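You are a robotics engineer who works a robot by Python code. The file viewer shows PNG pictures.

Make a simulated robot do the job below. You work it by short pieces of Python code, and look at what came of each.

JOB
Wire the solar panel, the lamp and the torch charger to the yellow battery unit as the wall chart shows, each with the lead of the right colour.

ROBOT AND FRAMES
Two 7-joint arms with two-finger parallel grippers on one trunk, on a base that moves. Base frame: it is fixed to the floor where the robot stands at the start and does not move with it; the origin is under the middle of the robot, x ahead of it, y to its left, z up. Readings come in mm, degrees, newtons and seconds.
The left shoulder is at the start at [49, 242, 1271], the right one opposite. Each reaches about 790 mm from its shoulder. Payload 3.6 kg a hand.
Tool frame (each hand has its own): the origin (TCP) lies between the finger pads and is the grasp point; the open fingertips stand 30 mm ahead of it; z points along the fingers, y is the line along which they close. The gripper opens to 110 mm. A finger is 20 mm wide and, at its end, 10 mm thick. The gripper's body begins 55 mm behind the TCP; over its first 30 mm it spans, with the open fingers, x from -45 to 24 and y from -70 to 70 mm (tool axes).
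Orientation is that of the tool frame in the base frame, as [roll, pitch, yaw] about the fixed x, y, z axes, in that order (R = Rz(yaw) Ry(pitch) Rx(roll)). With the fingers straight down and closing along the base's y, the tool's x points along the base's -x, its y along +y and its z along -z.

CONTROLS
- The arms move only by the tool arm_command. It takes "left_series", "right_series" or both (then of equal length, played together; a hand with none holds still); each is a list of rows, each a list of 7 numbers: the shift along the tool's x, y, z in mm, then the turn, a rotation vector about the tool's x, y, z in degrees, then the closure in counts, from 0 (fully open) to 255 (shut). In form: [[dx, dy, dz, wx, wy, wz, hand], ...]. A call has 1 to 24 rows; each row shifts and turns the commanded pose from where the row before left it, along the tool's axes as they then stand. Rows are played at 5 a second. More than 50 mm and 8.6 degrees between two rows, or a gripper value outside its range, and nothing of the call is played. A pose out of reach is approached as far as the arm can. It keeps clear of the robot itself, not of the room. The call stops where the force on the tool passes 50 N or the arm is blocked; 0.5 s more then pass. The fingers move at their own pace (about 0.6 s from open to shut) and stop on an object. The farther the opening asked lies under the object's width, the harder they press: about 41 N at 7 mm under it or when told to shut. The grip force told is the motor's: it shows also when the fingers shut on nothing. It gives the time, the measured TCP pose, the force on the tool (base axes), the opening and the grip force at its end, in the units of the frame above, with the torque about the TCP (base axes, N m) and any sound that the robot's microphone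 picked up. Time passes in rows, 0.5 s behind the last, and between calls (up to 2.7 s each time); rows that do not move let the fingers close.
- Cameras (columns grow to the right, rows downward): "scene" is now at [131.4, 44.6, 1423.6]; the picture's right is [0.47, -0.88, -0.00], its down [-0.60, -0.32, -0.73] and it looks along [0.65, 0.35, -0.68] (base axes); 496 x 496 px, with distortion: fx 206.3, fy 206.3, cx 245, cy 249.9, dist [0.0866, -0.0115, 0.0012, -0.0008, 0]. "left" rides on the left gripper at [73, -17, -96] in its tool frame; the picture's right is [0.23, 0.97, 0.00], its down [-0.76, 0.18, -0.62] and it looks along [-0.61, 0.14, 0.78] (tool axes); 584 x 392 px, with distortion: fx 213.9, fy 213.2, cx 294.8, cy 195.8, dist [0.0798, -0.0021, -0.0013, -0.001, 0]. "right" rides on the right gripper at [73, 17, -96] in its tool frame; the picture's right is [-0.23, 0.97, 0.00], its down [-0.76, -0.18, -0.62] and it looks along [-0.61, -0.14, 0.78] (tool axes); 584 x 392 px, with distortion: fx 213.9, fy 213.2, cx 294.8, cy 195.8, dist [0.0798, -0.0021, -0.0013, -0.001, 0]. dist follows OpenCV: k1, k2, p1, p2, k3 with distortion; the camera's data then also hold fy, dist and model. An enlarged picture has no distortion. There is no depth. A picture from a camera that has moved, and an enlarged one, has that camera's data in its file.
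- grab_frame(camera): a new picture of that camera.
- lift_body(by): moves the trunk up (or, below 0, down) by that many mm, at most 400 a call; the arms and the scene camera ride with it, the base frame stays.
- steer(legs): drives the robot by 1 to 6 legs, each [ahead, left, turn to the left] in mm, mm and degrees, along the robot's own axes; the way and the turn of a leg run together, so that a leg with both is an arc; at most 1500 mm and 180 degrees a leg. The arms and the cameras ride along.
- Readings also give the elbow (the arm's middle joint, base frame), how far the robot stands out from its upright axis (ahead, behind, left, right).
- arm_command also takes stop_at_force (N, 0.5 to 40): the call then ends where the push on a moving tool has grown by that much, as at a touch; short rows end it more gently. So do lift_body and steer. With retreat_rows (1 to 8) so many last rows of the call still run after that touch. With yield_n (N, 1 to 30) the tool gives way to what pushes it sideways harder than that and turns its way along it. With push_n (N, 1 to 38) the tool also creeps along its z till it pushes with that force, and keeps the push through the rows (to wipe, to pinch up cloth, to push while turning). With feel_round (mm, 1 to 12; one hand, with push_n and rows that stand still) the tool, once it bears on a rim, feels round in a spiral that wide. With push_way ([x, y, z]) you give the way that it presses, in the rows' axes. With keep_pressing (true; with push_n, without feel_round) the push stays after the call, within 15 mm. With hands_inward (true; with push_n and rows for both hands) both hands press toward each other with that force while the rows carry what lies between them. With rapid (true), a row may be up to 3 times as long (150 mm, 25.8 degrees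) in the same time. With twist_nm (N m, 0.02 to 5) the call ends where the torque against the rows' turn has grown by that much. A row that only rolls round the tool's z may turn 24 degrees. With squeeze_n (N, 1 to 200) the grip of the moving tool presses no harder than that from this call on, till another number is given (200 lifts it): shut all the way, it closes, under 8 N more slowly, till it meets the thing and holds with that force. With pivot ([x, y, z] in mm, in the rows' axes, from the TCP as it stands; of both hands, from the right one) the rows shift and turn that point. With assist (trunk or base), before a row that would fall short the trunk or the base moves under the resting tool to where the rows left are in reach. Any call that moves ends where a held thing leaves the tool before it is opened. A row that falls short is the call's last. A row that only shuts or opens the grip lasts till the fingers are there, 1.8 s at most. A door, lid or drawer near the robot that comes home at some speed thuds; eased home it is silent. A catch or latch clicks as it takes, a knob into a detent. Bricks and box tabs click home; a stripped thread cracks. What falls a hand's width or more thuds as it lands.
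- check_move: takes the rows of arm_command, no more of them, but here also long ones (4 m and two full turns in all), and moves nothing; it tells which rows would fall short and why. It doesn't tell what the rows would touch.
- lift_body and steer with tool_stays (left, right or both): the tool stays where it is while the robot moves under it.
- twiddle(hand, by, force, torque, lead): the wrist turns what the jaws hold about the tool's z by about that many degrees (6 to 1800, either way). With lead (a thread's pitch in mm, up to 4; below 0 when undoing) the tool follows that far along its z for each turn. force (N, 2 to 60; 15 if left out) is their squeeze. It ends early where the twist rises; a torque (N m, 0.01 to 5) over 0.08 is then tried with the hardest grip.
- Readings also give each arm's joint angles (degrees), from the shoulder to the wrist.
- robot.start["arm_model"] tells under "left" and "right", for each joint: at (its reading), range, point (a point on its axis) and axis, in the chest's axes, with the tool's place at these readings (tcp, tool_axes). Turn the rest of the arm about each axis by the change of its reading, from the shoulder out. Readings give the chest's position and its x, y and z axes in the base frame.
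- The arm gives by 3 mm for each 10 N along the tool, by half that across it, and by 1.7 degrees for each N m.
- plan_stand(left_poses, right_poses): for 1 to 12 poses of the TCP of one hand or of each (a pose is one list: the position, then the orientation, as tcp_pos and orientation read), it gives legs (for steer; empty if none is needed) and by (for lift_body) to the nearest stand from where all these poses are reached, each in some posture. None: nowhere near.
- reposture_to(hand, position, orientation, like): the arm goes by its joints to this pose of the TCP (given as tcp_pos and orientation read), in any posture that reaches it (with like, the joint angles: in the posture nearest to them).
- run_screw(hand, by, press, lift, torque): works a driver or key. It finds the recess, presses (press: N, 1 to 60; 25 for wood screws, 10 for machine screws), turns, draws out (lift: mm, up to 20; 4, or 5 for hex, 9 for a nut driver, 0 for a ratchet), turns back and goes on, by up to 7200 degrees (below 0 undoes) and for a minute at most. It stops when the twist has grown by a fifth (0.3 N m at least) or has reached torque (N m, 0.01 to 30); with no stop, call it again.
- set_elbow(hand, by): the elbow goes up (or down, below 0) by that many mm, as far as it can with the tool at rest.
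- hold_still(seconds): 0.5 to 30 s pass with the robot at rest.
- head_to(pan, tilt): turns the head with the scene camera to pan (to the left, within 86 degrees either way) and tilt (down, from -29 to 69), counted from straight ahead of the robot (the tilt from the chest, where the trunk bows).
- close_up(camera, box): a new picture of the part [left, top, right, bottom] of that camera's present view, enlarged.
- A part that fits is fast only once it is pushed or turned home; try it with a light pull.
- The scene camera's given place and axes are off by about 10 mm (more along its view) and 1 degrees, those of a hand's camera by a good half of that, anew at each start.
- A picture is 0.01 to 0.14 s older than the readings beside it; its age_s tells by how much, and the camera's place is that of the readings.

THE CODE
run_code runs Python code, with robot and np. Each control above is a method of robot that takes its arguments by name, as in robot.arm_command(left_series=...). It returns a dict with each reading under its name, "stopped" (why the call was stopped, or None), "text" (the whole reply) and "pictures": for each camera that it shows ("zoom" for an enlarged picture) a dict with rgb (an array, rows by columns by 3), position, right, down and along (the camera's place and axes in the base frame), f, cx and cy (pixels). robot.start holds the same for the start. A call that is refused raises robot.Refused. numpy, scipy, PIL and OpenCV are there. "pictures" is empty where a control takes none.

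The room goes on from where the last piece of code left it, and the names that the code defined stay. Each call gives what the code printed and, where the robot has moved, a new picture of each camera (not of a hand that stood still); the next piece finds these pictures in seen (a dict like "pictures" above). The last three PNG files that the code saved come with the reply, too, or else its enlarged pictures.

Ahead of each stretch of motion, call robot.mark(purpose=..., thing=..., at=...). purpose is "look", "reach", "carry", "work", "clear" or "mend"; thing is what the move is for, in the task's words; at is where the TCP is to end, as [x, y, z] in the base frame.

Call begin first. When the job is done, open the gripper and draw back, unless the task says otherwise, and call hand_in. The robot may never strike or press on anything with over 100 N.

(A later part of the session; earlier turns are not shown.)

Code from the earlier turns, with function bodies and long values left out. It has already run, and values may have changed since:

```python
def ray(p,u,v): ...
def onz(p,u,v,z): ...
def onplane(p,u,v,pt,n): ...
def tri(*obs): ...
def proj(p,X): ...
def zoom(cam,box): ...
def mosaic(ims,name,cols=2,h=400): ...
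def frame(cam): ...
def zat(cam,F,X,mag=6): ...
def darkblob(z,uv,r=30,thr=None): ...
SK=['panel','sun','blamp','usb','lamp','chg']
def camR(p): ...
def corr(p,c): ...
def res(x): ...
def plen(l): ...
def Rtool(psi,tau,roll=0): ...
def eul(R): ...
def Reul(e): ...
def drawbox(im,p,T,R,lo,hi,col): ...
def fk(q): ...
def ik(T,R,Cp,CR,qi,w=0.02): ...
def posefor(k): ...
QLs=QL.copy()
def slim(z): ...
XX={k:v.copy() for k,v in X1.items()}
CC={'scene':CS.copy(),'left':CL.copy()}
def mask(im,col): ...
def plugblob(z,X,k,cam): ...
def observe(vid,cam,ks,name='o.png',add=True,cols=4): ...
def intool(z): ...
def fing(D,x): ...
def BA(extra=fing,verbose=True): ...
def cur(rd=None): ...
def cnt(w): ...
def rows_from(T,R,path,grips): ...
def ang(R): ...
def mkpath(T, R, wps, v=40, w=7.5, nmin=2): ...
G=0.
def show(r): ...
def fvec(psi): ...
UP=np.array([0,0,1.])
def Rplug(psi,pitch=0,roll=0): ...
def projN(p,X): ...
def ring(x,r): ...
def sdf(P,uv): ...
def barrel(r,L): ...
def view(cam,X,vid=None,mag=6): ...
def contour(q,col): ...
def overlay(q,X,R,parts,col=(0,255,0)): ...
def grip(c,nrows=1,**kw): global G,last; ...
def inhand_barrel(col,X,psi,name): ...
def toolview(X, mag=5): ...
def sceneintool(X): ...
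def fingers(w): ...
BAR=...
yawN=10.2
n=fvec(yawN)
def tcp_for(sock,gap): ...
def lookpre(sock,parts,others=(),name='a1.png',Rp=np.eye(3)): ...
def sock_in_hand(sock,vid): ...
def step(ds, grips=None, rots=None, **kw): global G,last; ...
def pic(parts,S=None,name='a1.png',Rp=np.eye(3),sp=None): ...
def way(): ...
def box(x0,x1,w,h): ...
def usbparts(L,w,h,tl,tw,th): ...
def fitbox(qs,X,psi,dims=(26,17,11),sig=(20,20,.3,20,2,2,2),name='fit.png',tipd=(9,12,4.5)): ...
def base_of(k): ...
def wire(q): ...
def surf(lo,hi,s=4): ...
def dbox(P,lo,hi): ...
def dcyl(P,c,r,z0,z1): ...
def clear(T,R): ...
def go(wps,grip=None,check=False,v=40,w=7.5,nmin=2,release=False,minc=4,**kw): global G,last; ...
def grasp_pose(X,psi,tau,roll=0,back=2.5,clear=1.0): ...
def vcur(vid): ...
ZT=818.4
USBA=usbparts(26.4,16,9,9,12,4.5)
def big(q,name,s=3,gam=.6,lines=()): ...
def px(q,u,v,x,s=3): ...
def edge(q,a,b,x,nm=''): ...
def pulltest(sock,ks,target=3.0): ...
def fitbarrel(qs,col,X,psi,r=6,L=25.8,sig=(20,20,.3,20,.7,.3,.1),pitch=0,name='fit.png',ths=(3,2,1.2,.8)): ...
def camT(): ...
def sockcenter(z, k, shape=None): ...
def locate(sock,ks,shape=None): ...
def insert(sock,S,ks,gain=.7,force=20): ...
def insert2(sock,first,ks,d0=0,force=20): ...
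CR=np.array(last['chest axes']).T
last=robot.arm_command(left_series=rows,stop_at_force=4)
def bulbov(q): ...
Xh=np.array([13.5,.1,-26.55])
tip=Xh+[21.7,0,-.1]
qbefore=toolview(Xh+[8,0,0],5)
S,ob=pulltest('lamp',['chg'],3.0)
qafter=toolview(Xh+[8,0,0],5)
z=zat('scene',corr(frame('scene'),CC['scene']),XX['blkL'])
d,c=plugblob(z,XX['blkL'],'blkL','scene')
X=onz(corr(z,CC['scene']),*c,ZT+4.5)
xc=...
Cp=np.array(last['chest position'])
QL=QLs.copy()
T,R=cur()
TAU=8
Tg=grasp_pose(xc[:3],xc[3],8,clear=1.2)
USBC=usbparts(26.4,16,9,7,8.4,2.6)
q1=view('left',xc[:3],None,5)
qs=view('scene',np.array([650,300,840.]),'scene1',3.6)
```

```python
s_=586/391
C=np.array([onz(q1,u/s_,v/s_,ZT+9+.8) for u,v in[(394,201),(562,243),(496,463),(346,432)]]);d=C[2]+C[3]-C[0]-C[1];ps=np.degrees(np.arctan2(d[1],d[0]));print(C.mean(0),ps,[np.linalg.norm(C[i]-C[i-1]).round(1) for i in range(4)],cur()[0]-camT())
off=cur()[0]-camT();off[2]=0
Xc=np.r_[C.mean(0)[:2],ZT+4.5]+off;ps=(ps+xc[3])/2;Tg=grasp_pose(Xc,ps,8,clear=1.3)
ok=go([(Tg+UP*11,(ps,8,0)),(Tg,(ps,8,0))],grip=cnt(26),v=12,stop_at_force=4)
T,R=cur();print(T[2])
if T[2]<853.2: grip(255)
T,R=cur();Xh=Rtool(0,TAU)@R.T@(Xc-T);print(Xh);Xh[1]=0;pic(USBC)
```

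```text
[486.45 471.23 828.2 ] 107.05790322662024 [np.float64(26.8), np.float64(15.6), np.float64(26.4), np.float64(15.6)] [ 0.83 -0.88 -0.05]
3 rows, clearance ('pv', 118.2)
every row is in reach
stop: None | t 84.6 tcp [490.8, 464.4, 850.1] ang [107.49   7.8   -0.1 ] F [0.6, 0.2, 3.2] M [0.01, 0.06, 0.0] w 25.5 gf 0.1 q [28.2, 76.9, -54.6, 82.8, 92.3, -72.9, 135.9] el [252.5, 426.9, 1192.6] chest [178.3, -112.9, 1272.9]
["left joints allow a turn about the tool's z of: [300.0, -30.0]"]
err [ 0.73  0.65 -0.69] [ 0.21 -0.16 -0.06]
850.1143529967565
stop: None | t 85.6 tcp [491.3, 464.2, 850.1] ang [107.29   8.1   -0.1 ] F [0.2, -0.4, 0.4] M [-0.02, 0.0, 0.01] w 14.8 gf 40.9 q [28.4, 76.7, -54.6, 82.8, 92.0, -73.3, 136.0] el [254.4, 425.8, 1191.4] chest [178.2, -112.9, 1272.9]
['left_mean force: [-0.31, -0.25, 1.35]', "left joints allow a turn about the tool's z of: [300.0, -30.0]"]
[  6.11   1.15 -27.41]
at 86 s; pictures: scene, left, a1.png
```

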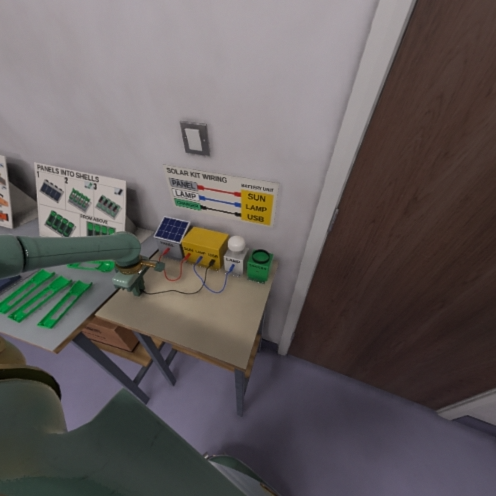

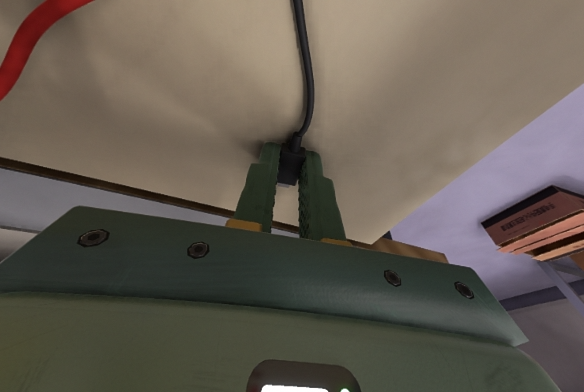

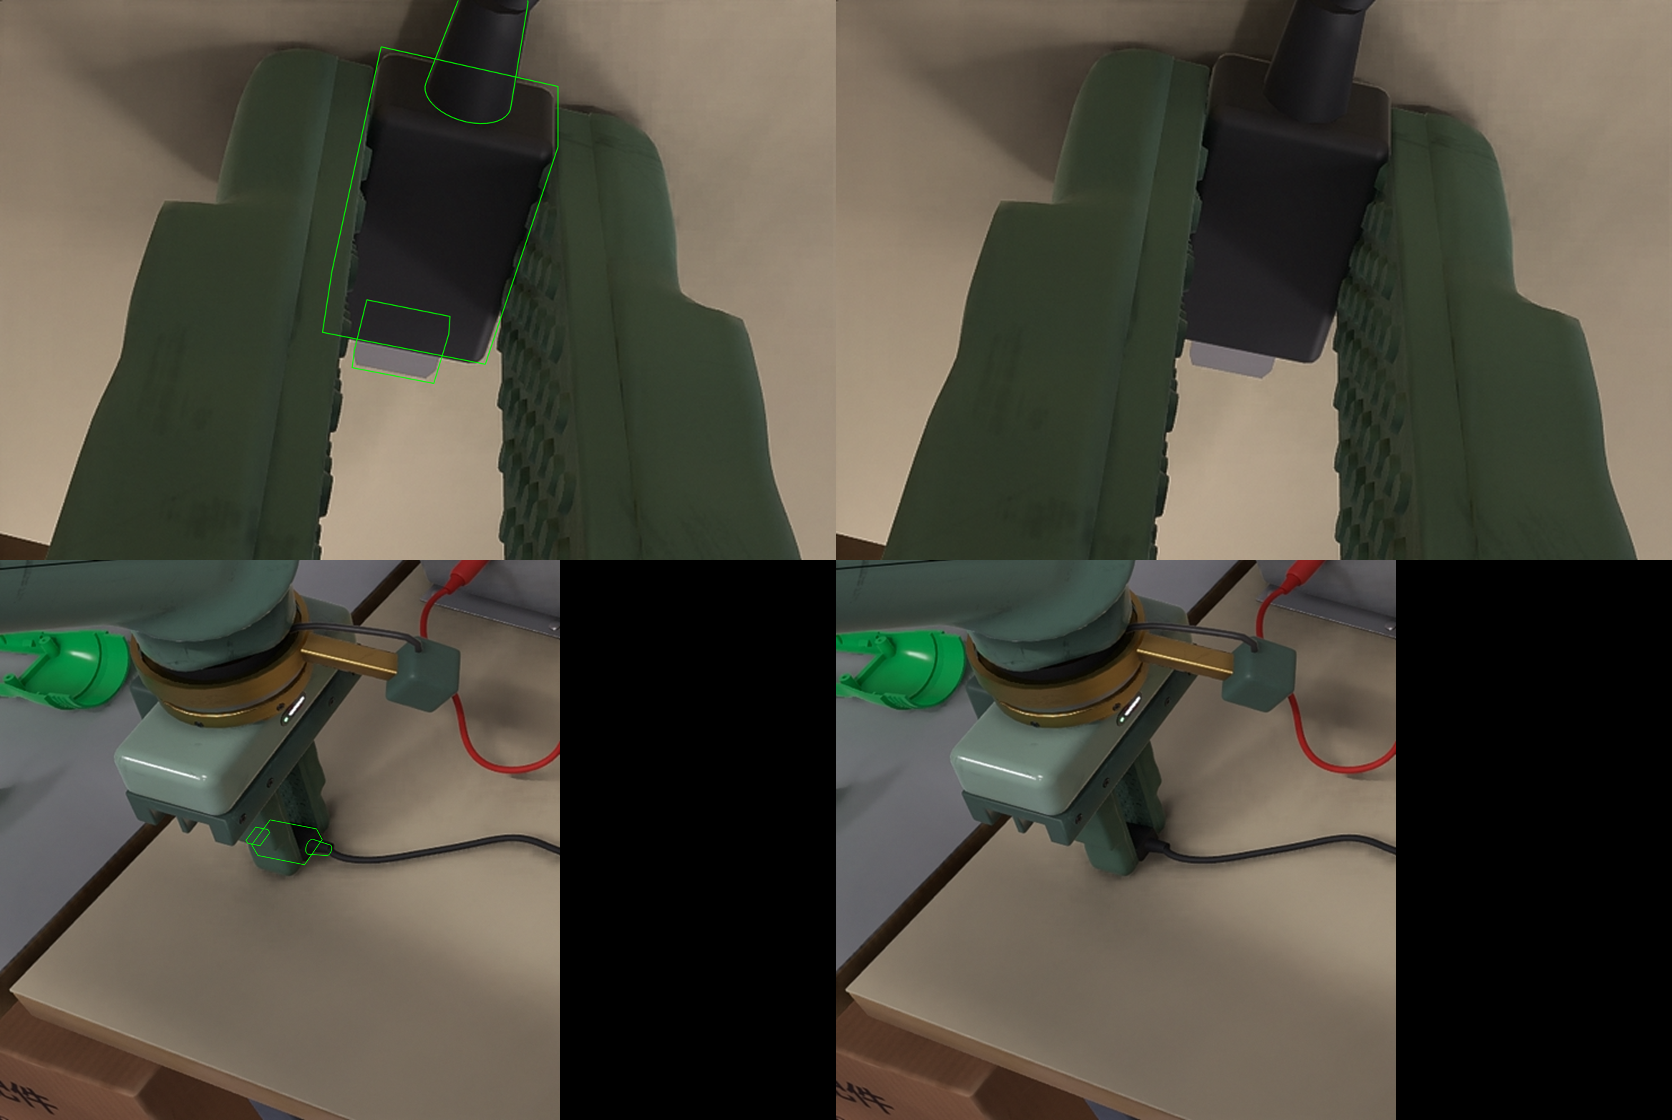

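```python
Xh=np.array([5.7,0,-27.0]);tip=Xh+[20.2,0,0];T,R=cur();Tp=tcp_for('chg',6)+UP*.5
robot.mark(purpose='carry',thing='black lead to the torch charger',at=[float(a) for a in Tp])
ok=go([([498,440,900],(102,8,0)),([520,290,955],(58,8,0)),([590,155,935],(20,8,0))],v=26,w=7)
qs=view('scene',np.array([610,250,850.]),'scene1',3.6);mosaic([qs['rgb']],'s.png',1,900)
```

```text
16 rows, clearance ('pv', 116.8)
every row is in reach
stop: None | t 89.3 tcp [589.8, 154.5, 935.0] ang [20.1  8.1  0. ] F [-1.0, -0.9, -0.3] M [0.0, 0.01, 0.02] w 14.6 gf 41.0 q [47.0, 49.3, -56.9, 109.4, 89.1, -110.8, 105.9] el [361.9, 352.5, 1120.3] chest [178.2, -112.9, 1272.9]
["left joints allow a turn about the tool's z of: [270.0, -60.0]"]
err [-0.64 -0.53  0.15] [0.03 0.07 0.02]
at 89 s; pictures: scene, left, s.png
```

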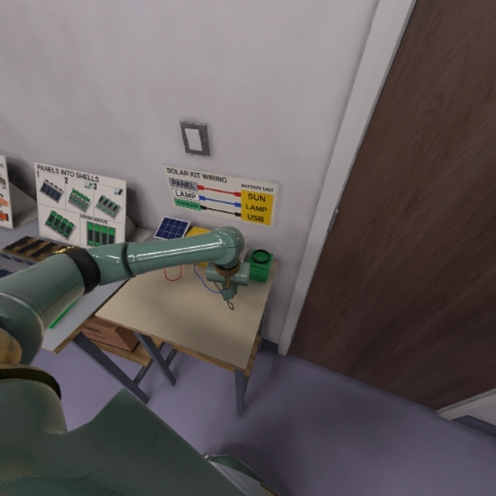

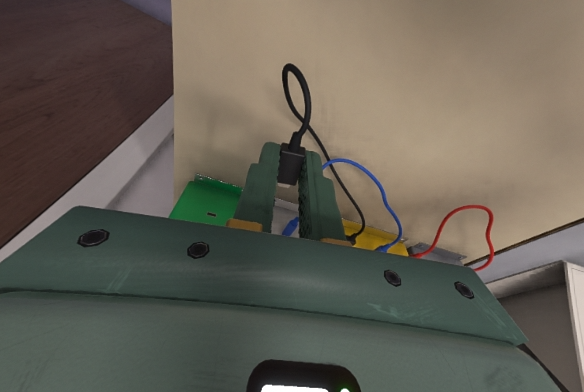

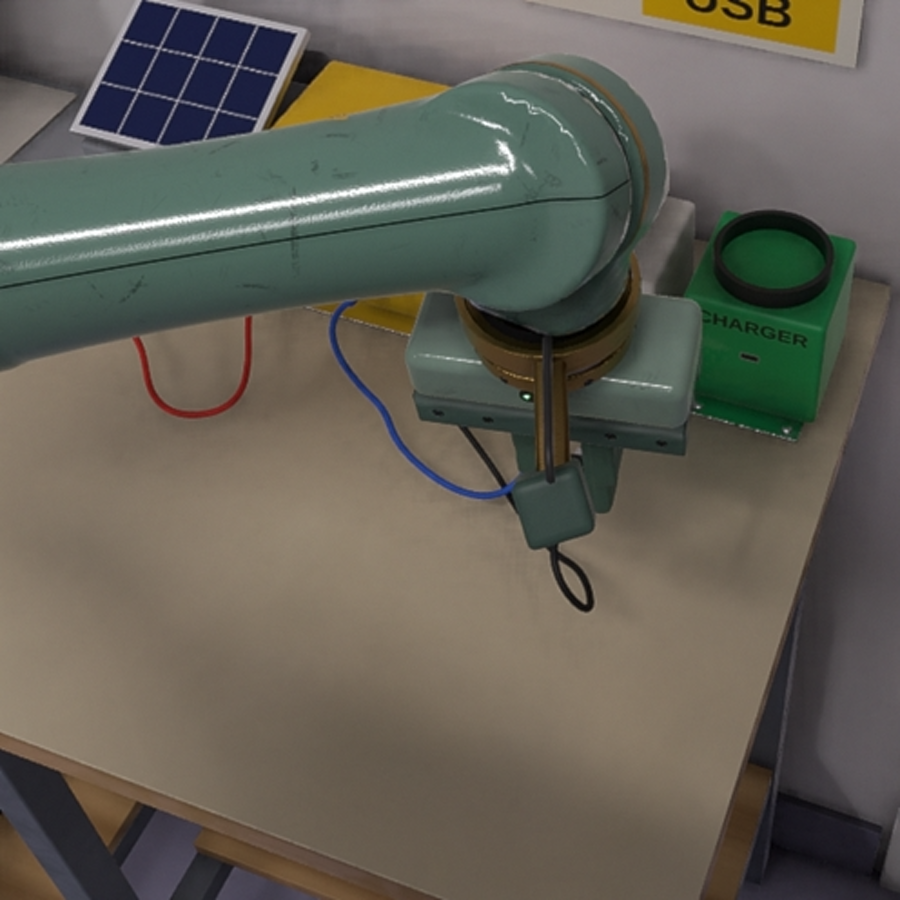

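```python
ok=go([([640,120,925],(13,8,0)),(Tp-n*16+UP*1,(yawN,8,0)),(Tp,(yawN,8.1,0))],v=24,w=7)
S,ob=locate('chg',['chg'],shape=(4.7,1.8));pic(USBC,S,sp=box(0,.01,9.4,3.6))
q1=toolview(Xh+[14,0,0],6);big(q1,'b.png')
```

```text
8 rows, clearance ('bulb', 32.5)
every row is in reach
stop: None | t 91.3 tcp [709.5, 131.3, 891.1] ang [10.3  8.  -0. ] F [0.1, 0.6, 0.0] M [0.02, -0.03, 0.01] w 14.6 gf 41.0 q [54.8, 29.1, -56.1, 71.3, 79.6, -100.0, 73.6] el [428.0, 264.4, 1103.3] chest [178.4, -113.0, 1272.9]
["left joints allow a turn about the tool's z of: [240.0, -100.0]"]
err [ 1.45 -0.17  0.16] [ 0.07 -0.11 -0.  ]
socket in hand [ 30.18  -0.11 -27.18] minus tip [ 4.28 -0.11 -0.18] normal deg [-0.06  0.04] res [ 0.19 -0.17  1.02 -0.89  0.04  0.19  0.21  0.02]
at 91 s; pictures: scene, left, a1.png, b.png
```

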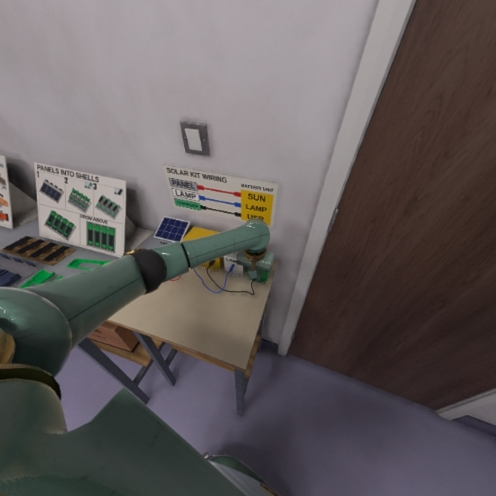

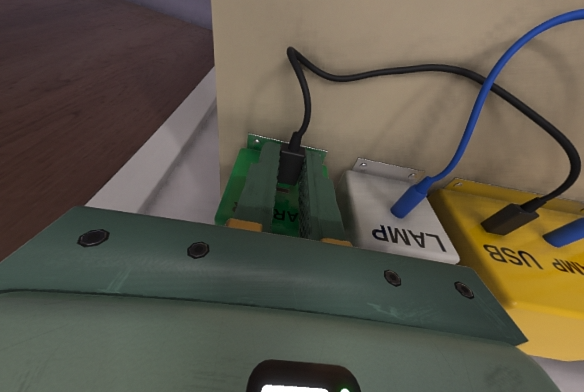

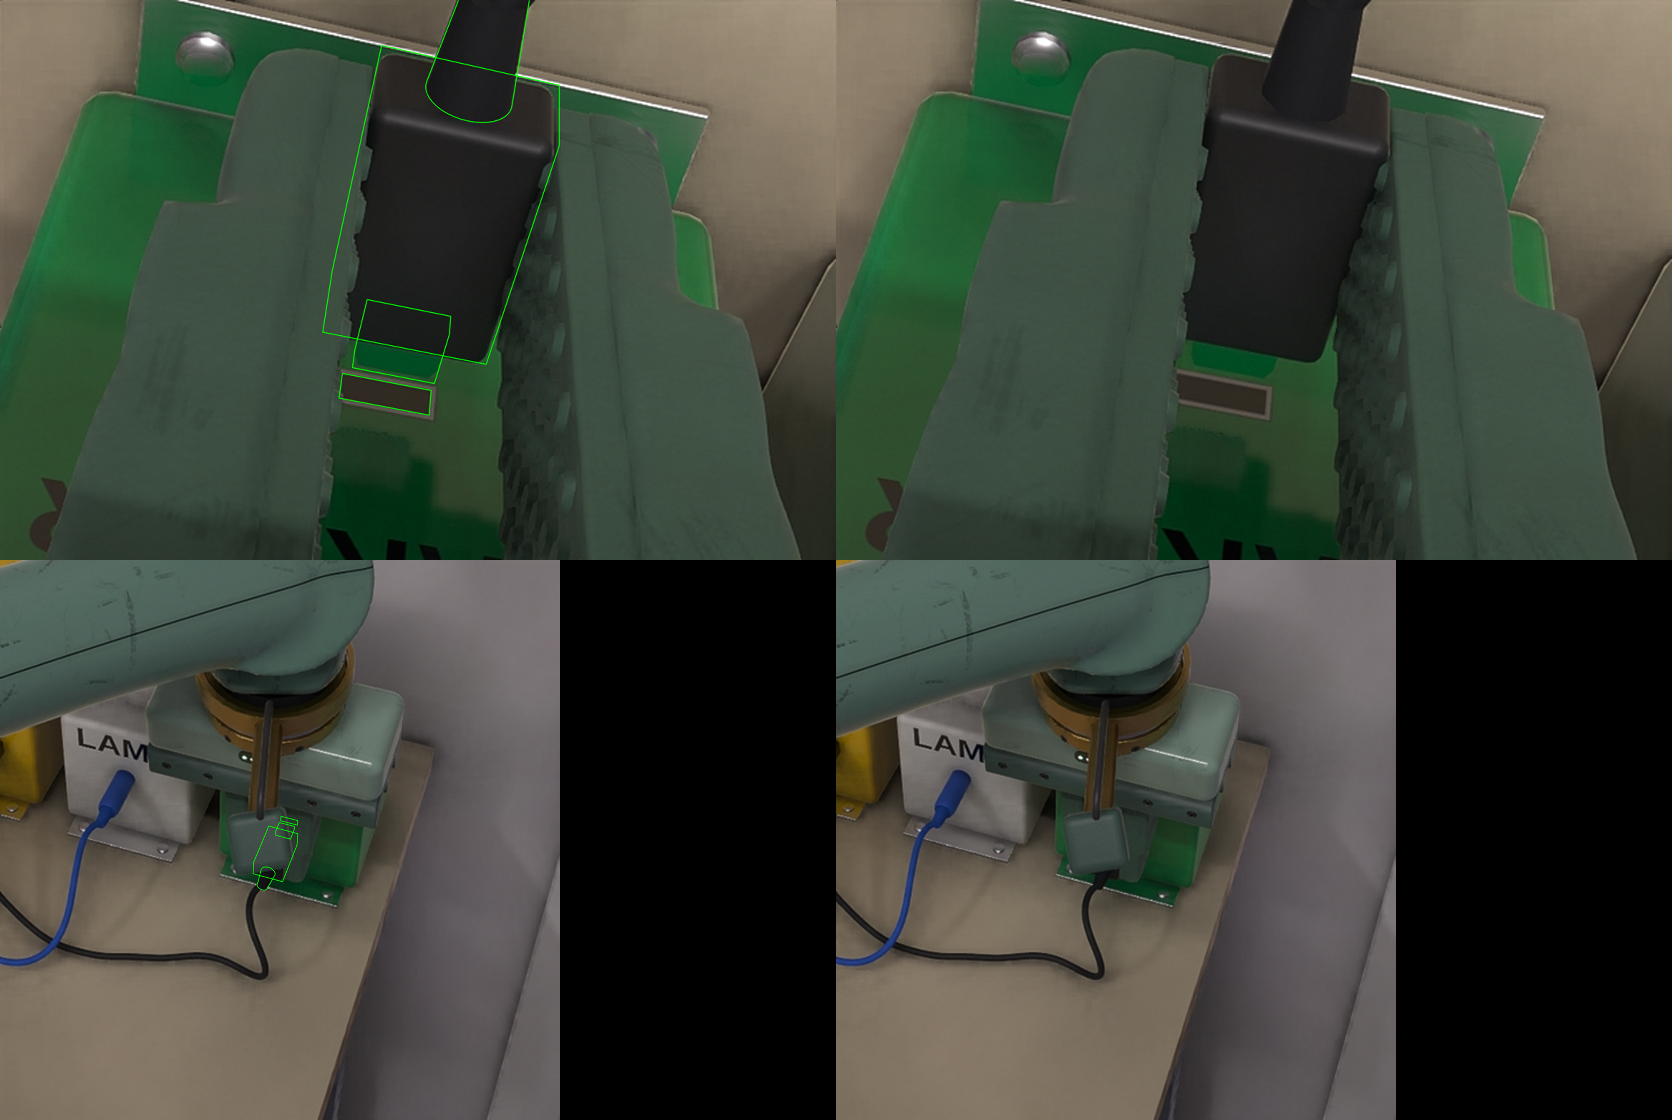

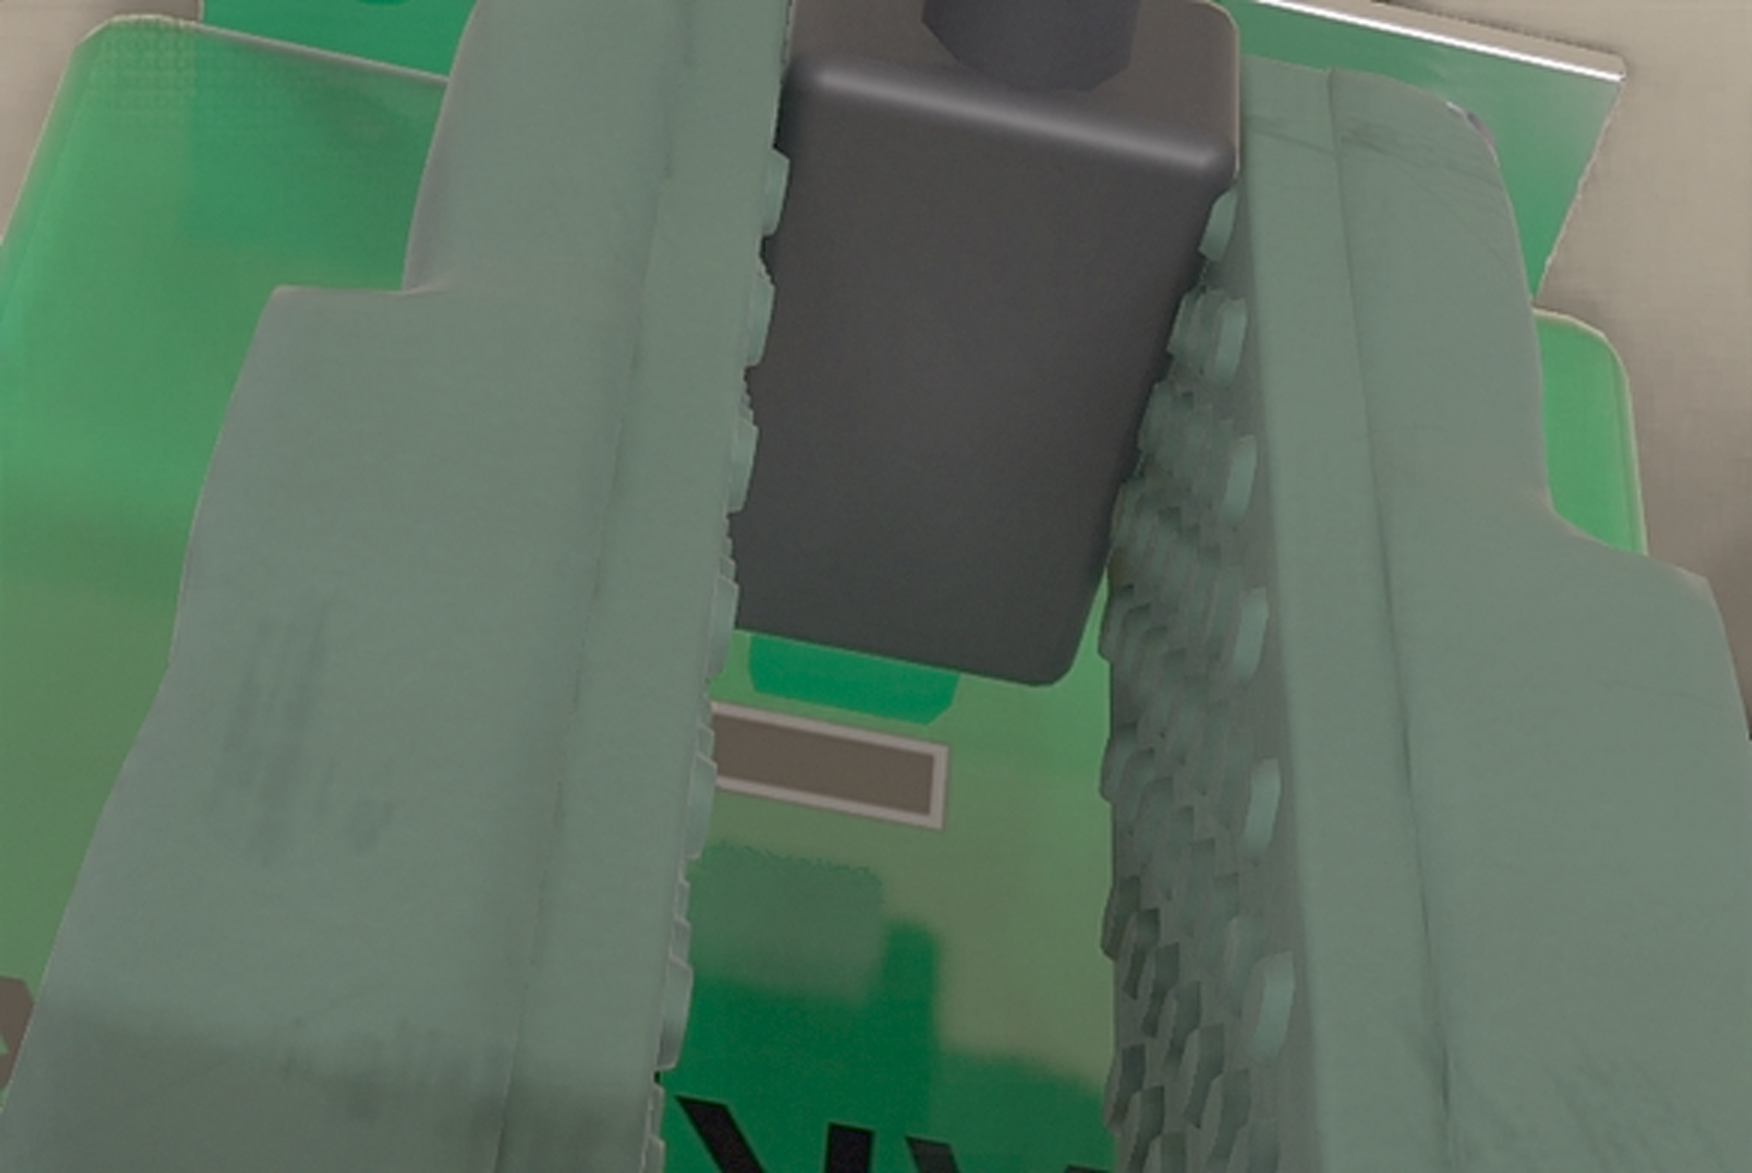

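```python
edge(q1,(736,630),(1040,686),18.9,'front top');edge(q1,(718,789),(942,829),30.2,'sock top')
robot.mark(purpose='work',thing='black lead into the torch charger',at=[float(a) for a in tcp_for('chg',-7)])
step([(2,-.3,.1),(2,0,0)],stop_at_force=7)
T,R=cur();S=Rtool(0,TAU)@R.T@(XX['chg']-T);print(S-tip)
q1=toolview(Xh+[14,0,0],6);big(q1,'b.png')
```

```text
front top [ 18.9   -5.22 -22.15] [ 18.9    6.78 -22.35] roll -0.93
sock top [ 30.2   -4.23 -24.61] [ 30.2    5.17 -24.75] roll -0.86
stop: None | t 92.0 tcp [714.7, 132.3, 891.3] ang [10.3  7.9 -0. ] F [-0.1, -0.1, -0.3] M [-0.05, 0.06, -0.03] w 14.6 gf 41.8 q [55.3, 28.3, -56.1, 69.8, 79.4, -99.7, 72.8] el [429.9, 259.5, 1101.6] chest [178.5, -113.0, 1272.8]
["left joints allow a turn about the tool's z of: [240.0, -100.0]"]
[ 0.14  0.02 -0.98]
at 92 s; pictures: scene, left, b.png
```

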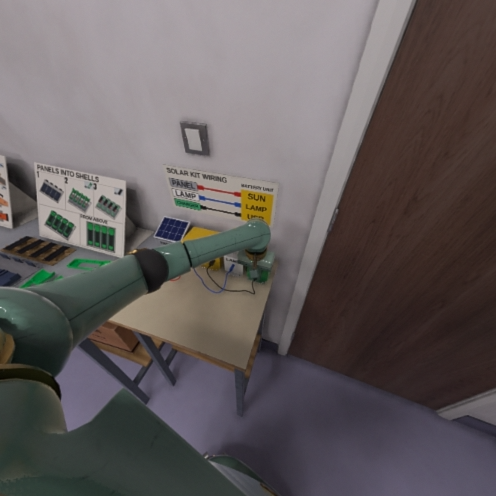

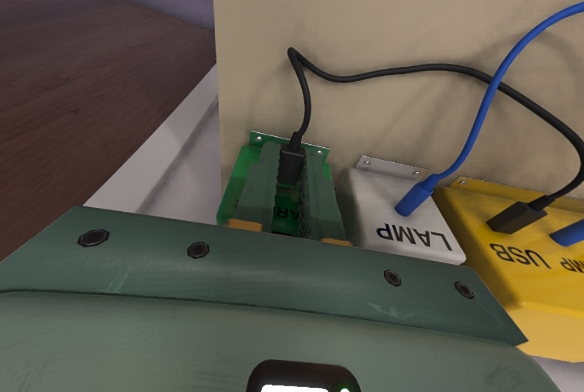

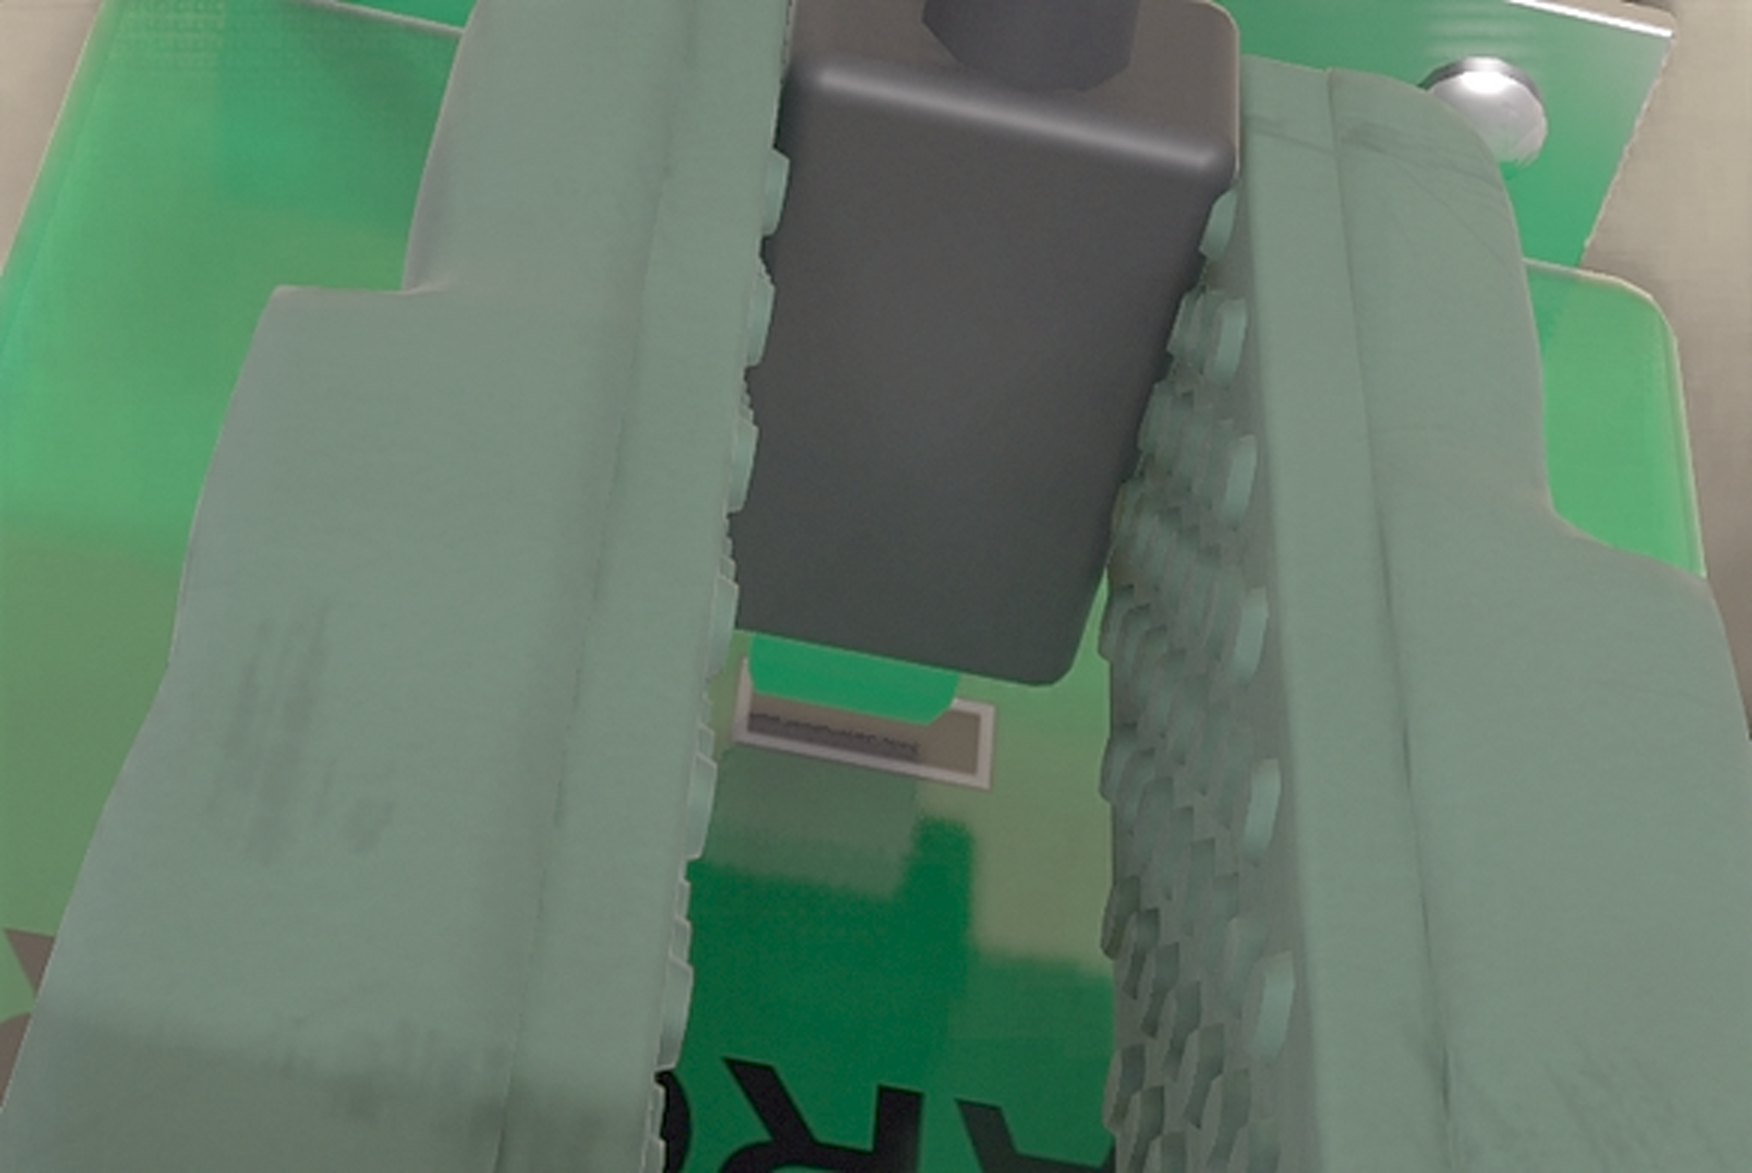

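```python
step([(.5,.55,0),(1.8,0,0)],stop_at_force=9)
q1=toolview(Xh+[14,0,0],6);big(q1,'b.png')
```

```text
stop: None | t 92.7 tcp [714.8, 132.7, 890.9] ang [10.39  7.8  -0.1 ] F [-2.3, -0.7, 0.9] M [0.0, 0.06, -0.01] w 14.6 gf 41.3 q [55.5, 28.1, -56.0, 68.9, 79.3, -99.4, 72.2] el [432.5, 254.9, 1104.2] chest [177.9, -113.1, 1272.9]
["left joints allow a turn about the tool's z of: [240.0, -100.0]"]
at 93 s; pictures: scene, b.png
```

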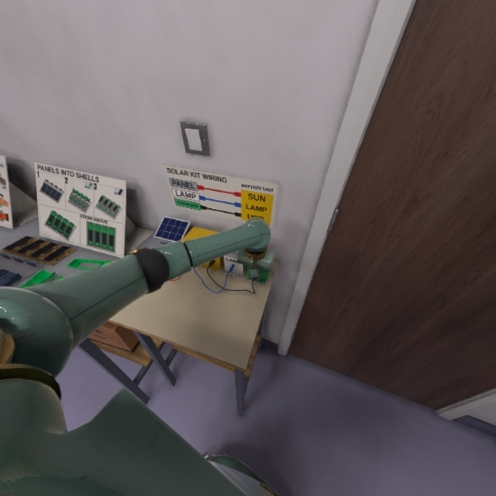

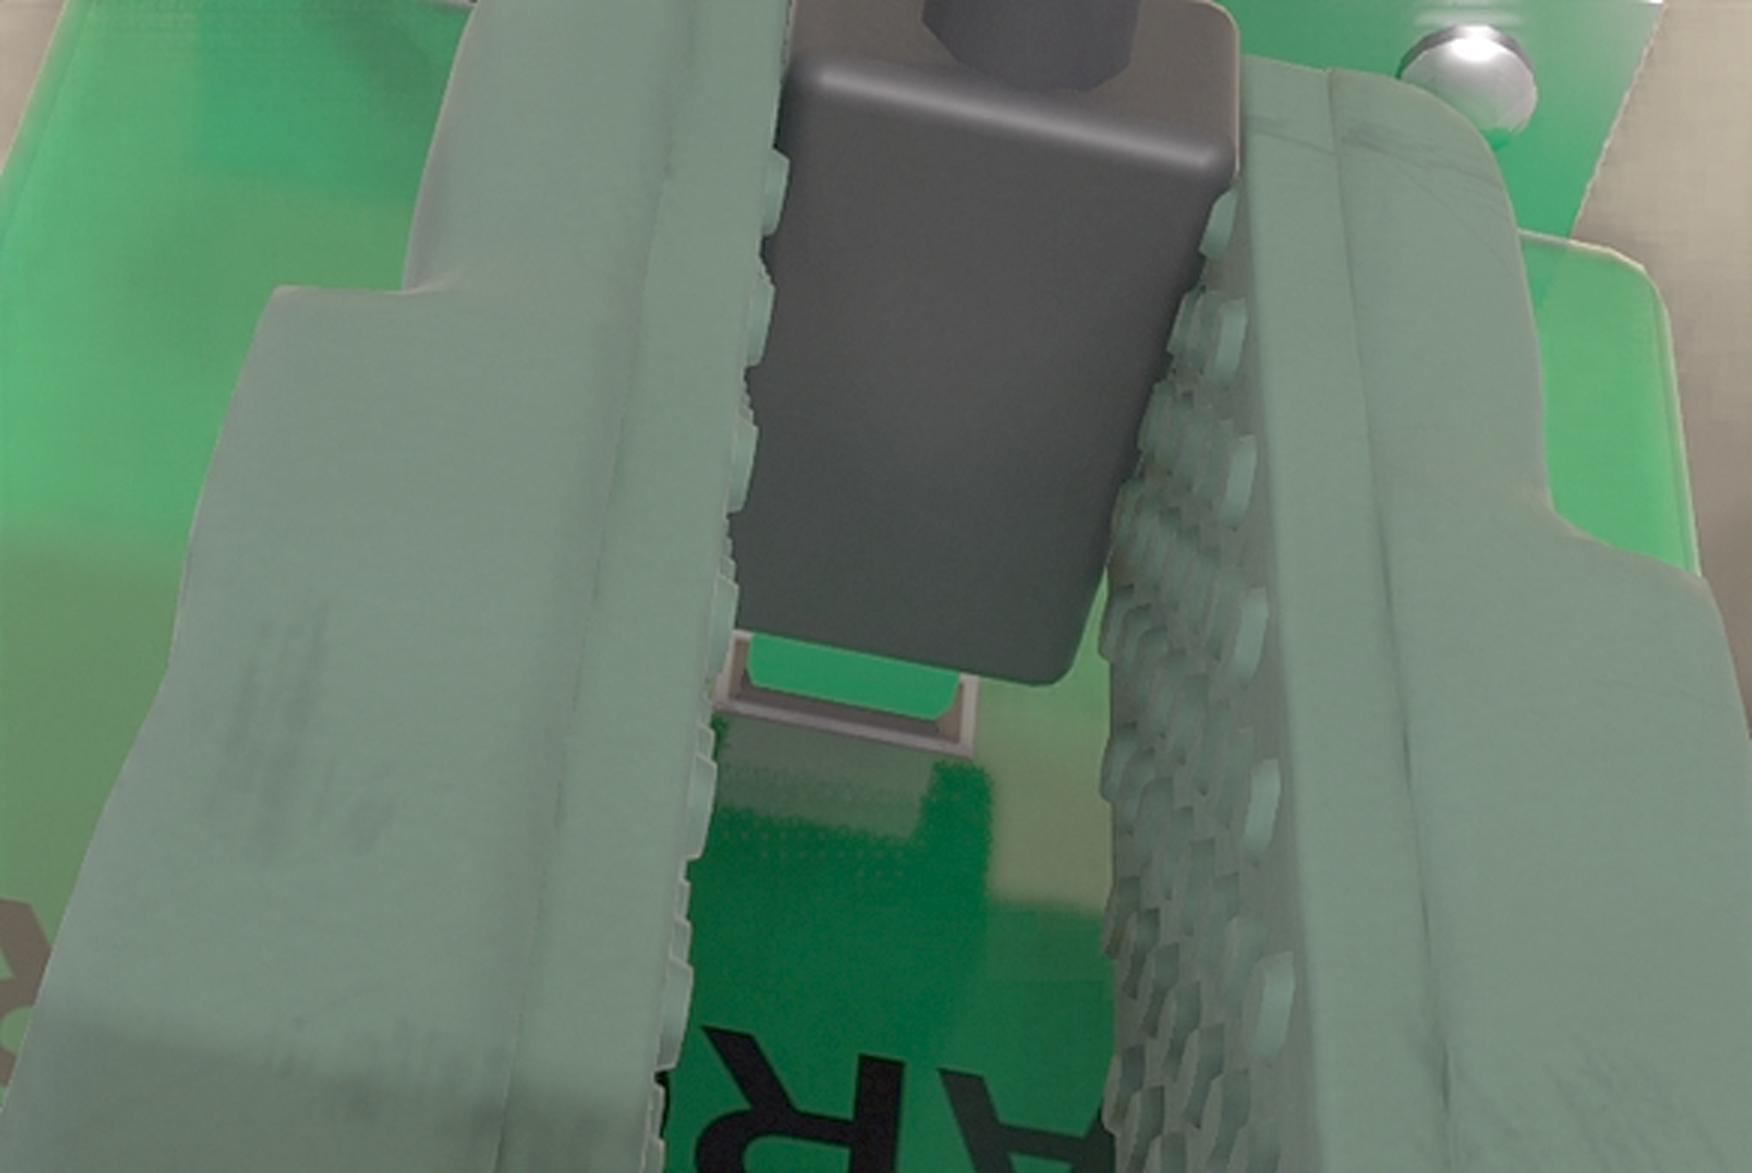

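```python
step([(0,0,.1)]+[(0,0,0)]*5,push_n=20,push_way=way())
T,R=cur();S=Rtool(0,TAU)@R.T@(XX['chg']-T);print(S-tip);pic(USBC,S,sp=box(0,.01,9.4,3.6))
```

```text
stop: None | t 94.2 tcp [722.5, 132.9, 891.6] ang [10.21  7.4   0.1 ] F [-13.1, -2.2, 3.3] M [-0.02, 0.26, 0.0] w 14.6 gf 41.4 q [56.5, 26.7, -55.8, 65.5, 79.5, -99.0, 70.1] el [437.7, 248.8, 1105.8] chest [177.6, -112.1, 1273.6]
['left_mean force: [-9.99, -1.43, 1.7]', "left joints allow a turn about the tool's z of: [240.0, -100.0]", 'heard: snap']
[-7.01 -0.17  0.02]
at 94 s; pictures: scene, left, a1.png
```

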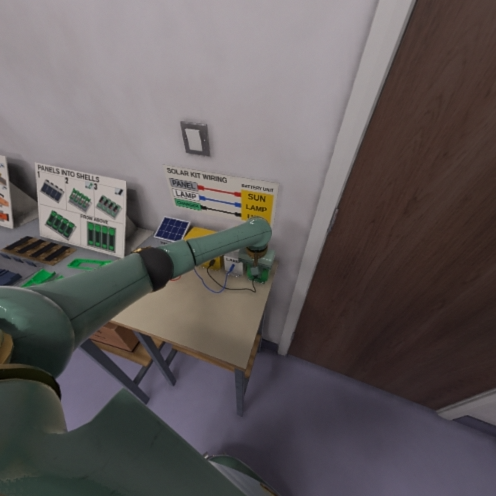

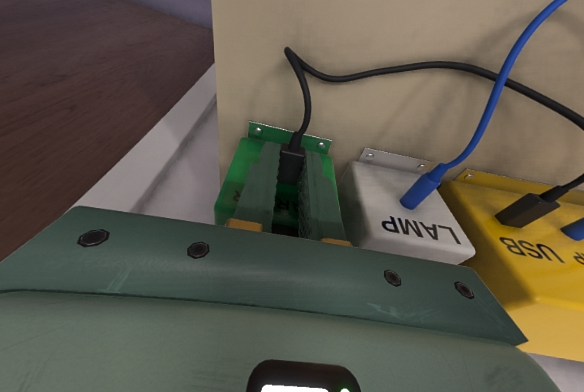

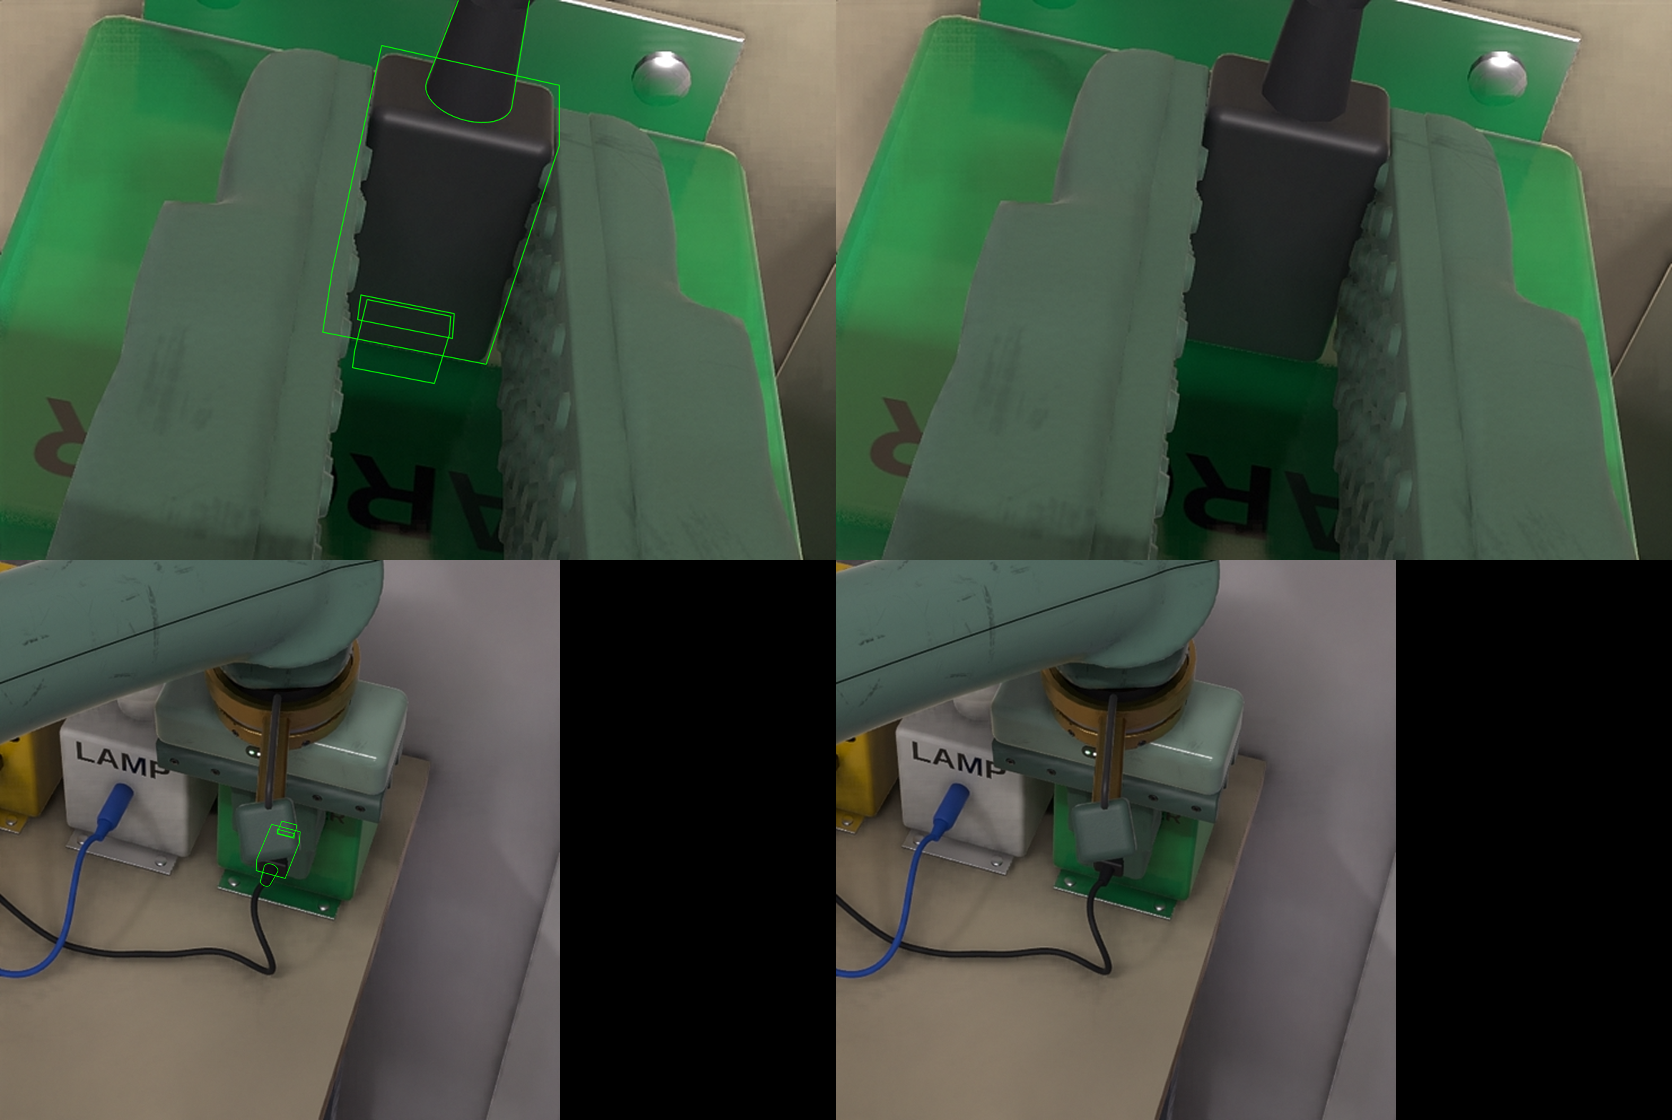

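```python
qbefore=toolview(Xh+[8,0,0],5)
step([(-3.4,0,0)]*2+[(0,0,0)]*2);T,R=cur();print(Rtool(0,TAU)@R.T@(XX['chg']-T)-tip)
qafter=toolview(Xh+[8,0,0],5);mosaic([qbefore['rgb'],qafter['rgb']],'a1.png',2,560)
```

```text
stop: None | t 95.1 tcp [722.1, 132.8, 891.3] ang [10.5  8.   0. ] F [4.0, 1.6, 1.5] M [0.03, -0.03, 0.0] w 14.6 gf 40.9 q [56.0, 27.4, -55.9, 67.3, 78.8, -98.8, 71.2] el [436.2, 253.6, 1105.9] chest [179.6, -111.6, 1272.7]
['left_mean force: [2.48, 1.35, 0.09]', "left joints allow a turn about the tool's z of: [240.0, -100.0]"]
[-6.97  0.47 -0.45]
at 95 s; pictures: scene, a1.png
```

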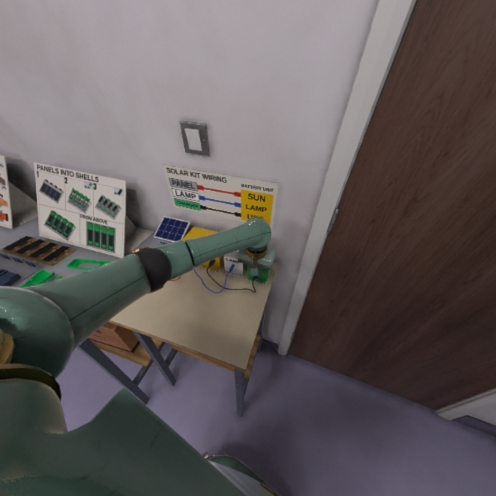

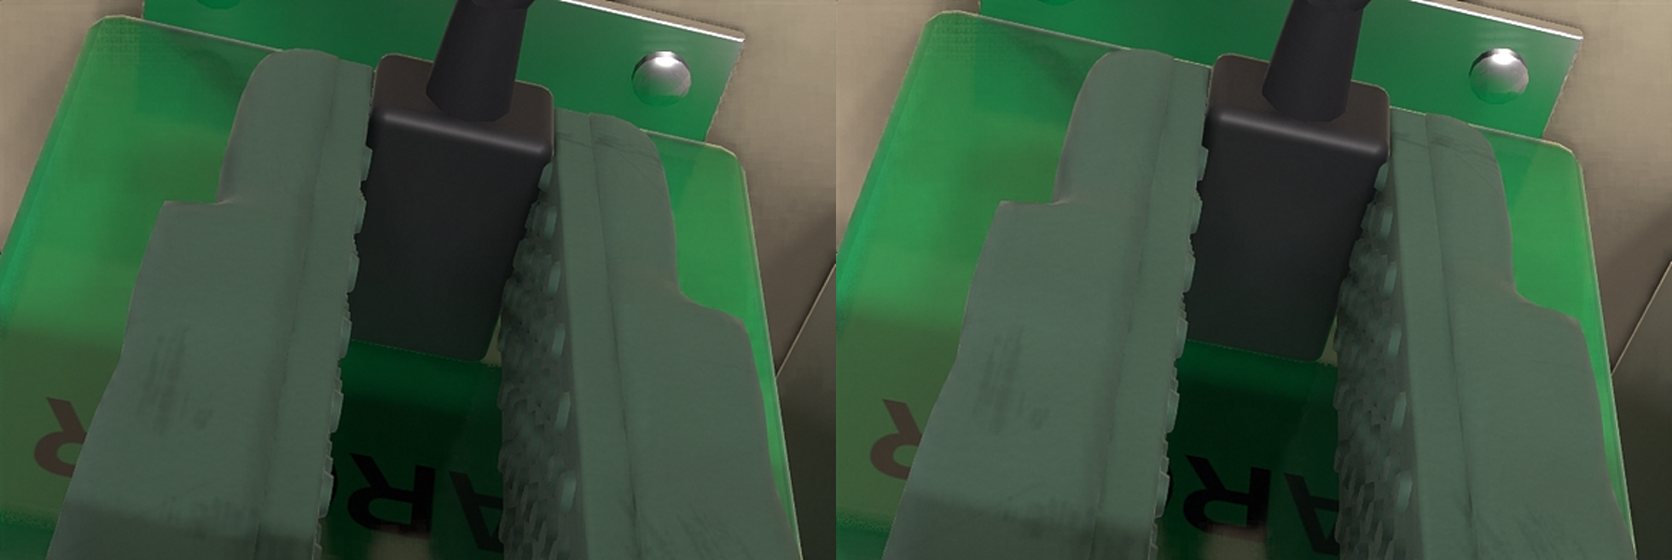

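```python
T,R=cur();robot.mark(purpose='clear',thing='black lead',at=[510,250,1030])
grip(cnt(34))
T,R=cur();path=mkpath(T,R,[(T+UP*30-n*14,(yawN,8,0)),([510,250,1030],(yawN,8,0))],34,8)
print(min([clear(*p) for p in path],key=lambda c:c[1]))
rows=rows_from(T,R,path,[G]*4+[0.]*(len(path)-4));last=robot.arm_command(left_series=rows);G=0.;show(last)
ims=[]
for k in SK:
    parts=BAR if k not in('usb','chg') else (USBA if k=='usb' else USBC);X=XX[k]-n*(12.7 if parts is BAR else 13.2)
    q=view('left',X,None,12);ims.append(overlay(q,X,Rplug(yawN),parts[:2]))
mosaic(ims,'e1.png',3,400)
ims=[]
for k in SK:
    X=XX[k]-n*13;ims.append(view('scene',X,'scene1',16)['rgb'])
mosaic(ims,'e2.png',3,496)
```

```text
stop: None | t 95.7 tcp [720.9, 131.6, 890.6] ang [10.5  8.   0. ] F [-0.8, -0.6, 0.4] M [-0.03, 0.0, 0.0] w 34.0 gf 0.2 q [55.9, 27.4, -55.9, 67.6, 78.8, -99.0, 71.5] el [436.2, 253.6, 1105.9] chest [179.1, -111.9, 1272.8]
['left_mean force: [1.23, 0.45, 0.03]', "left joints allow a turn about the tool's z of: [240.0, -100.0]"]
('bulb', 29.0)
stop: None | t 98.1 tcp [510.1, 250.0, 1031.7] ang [ 9.79  8.1  -0.1 ] F [-0.4, -0.1, -0.4] M [0.01, -0.05, -0.02] w 110.0 gf 0.0 q [45.9, 80.2, -48.5, 129.0, 105.0, -102.1, 87.9] el [264.0, 435.7, 1228.9] chest [178.9, -110.9, 1273.8]
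["left joints allow a turn about the tool's z of: [260.0, -80.0]"]
at 98 s; pictures: scene, left, e1.png, e2.png
```

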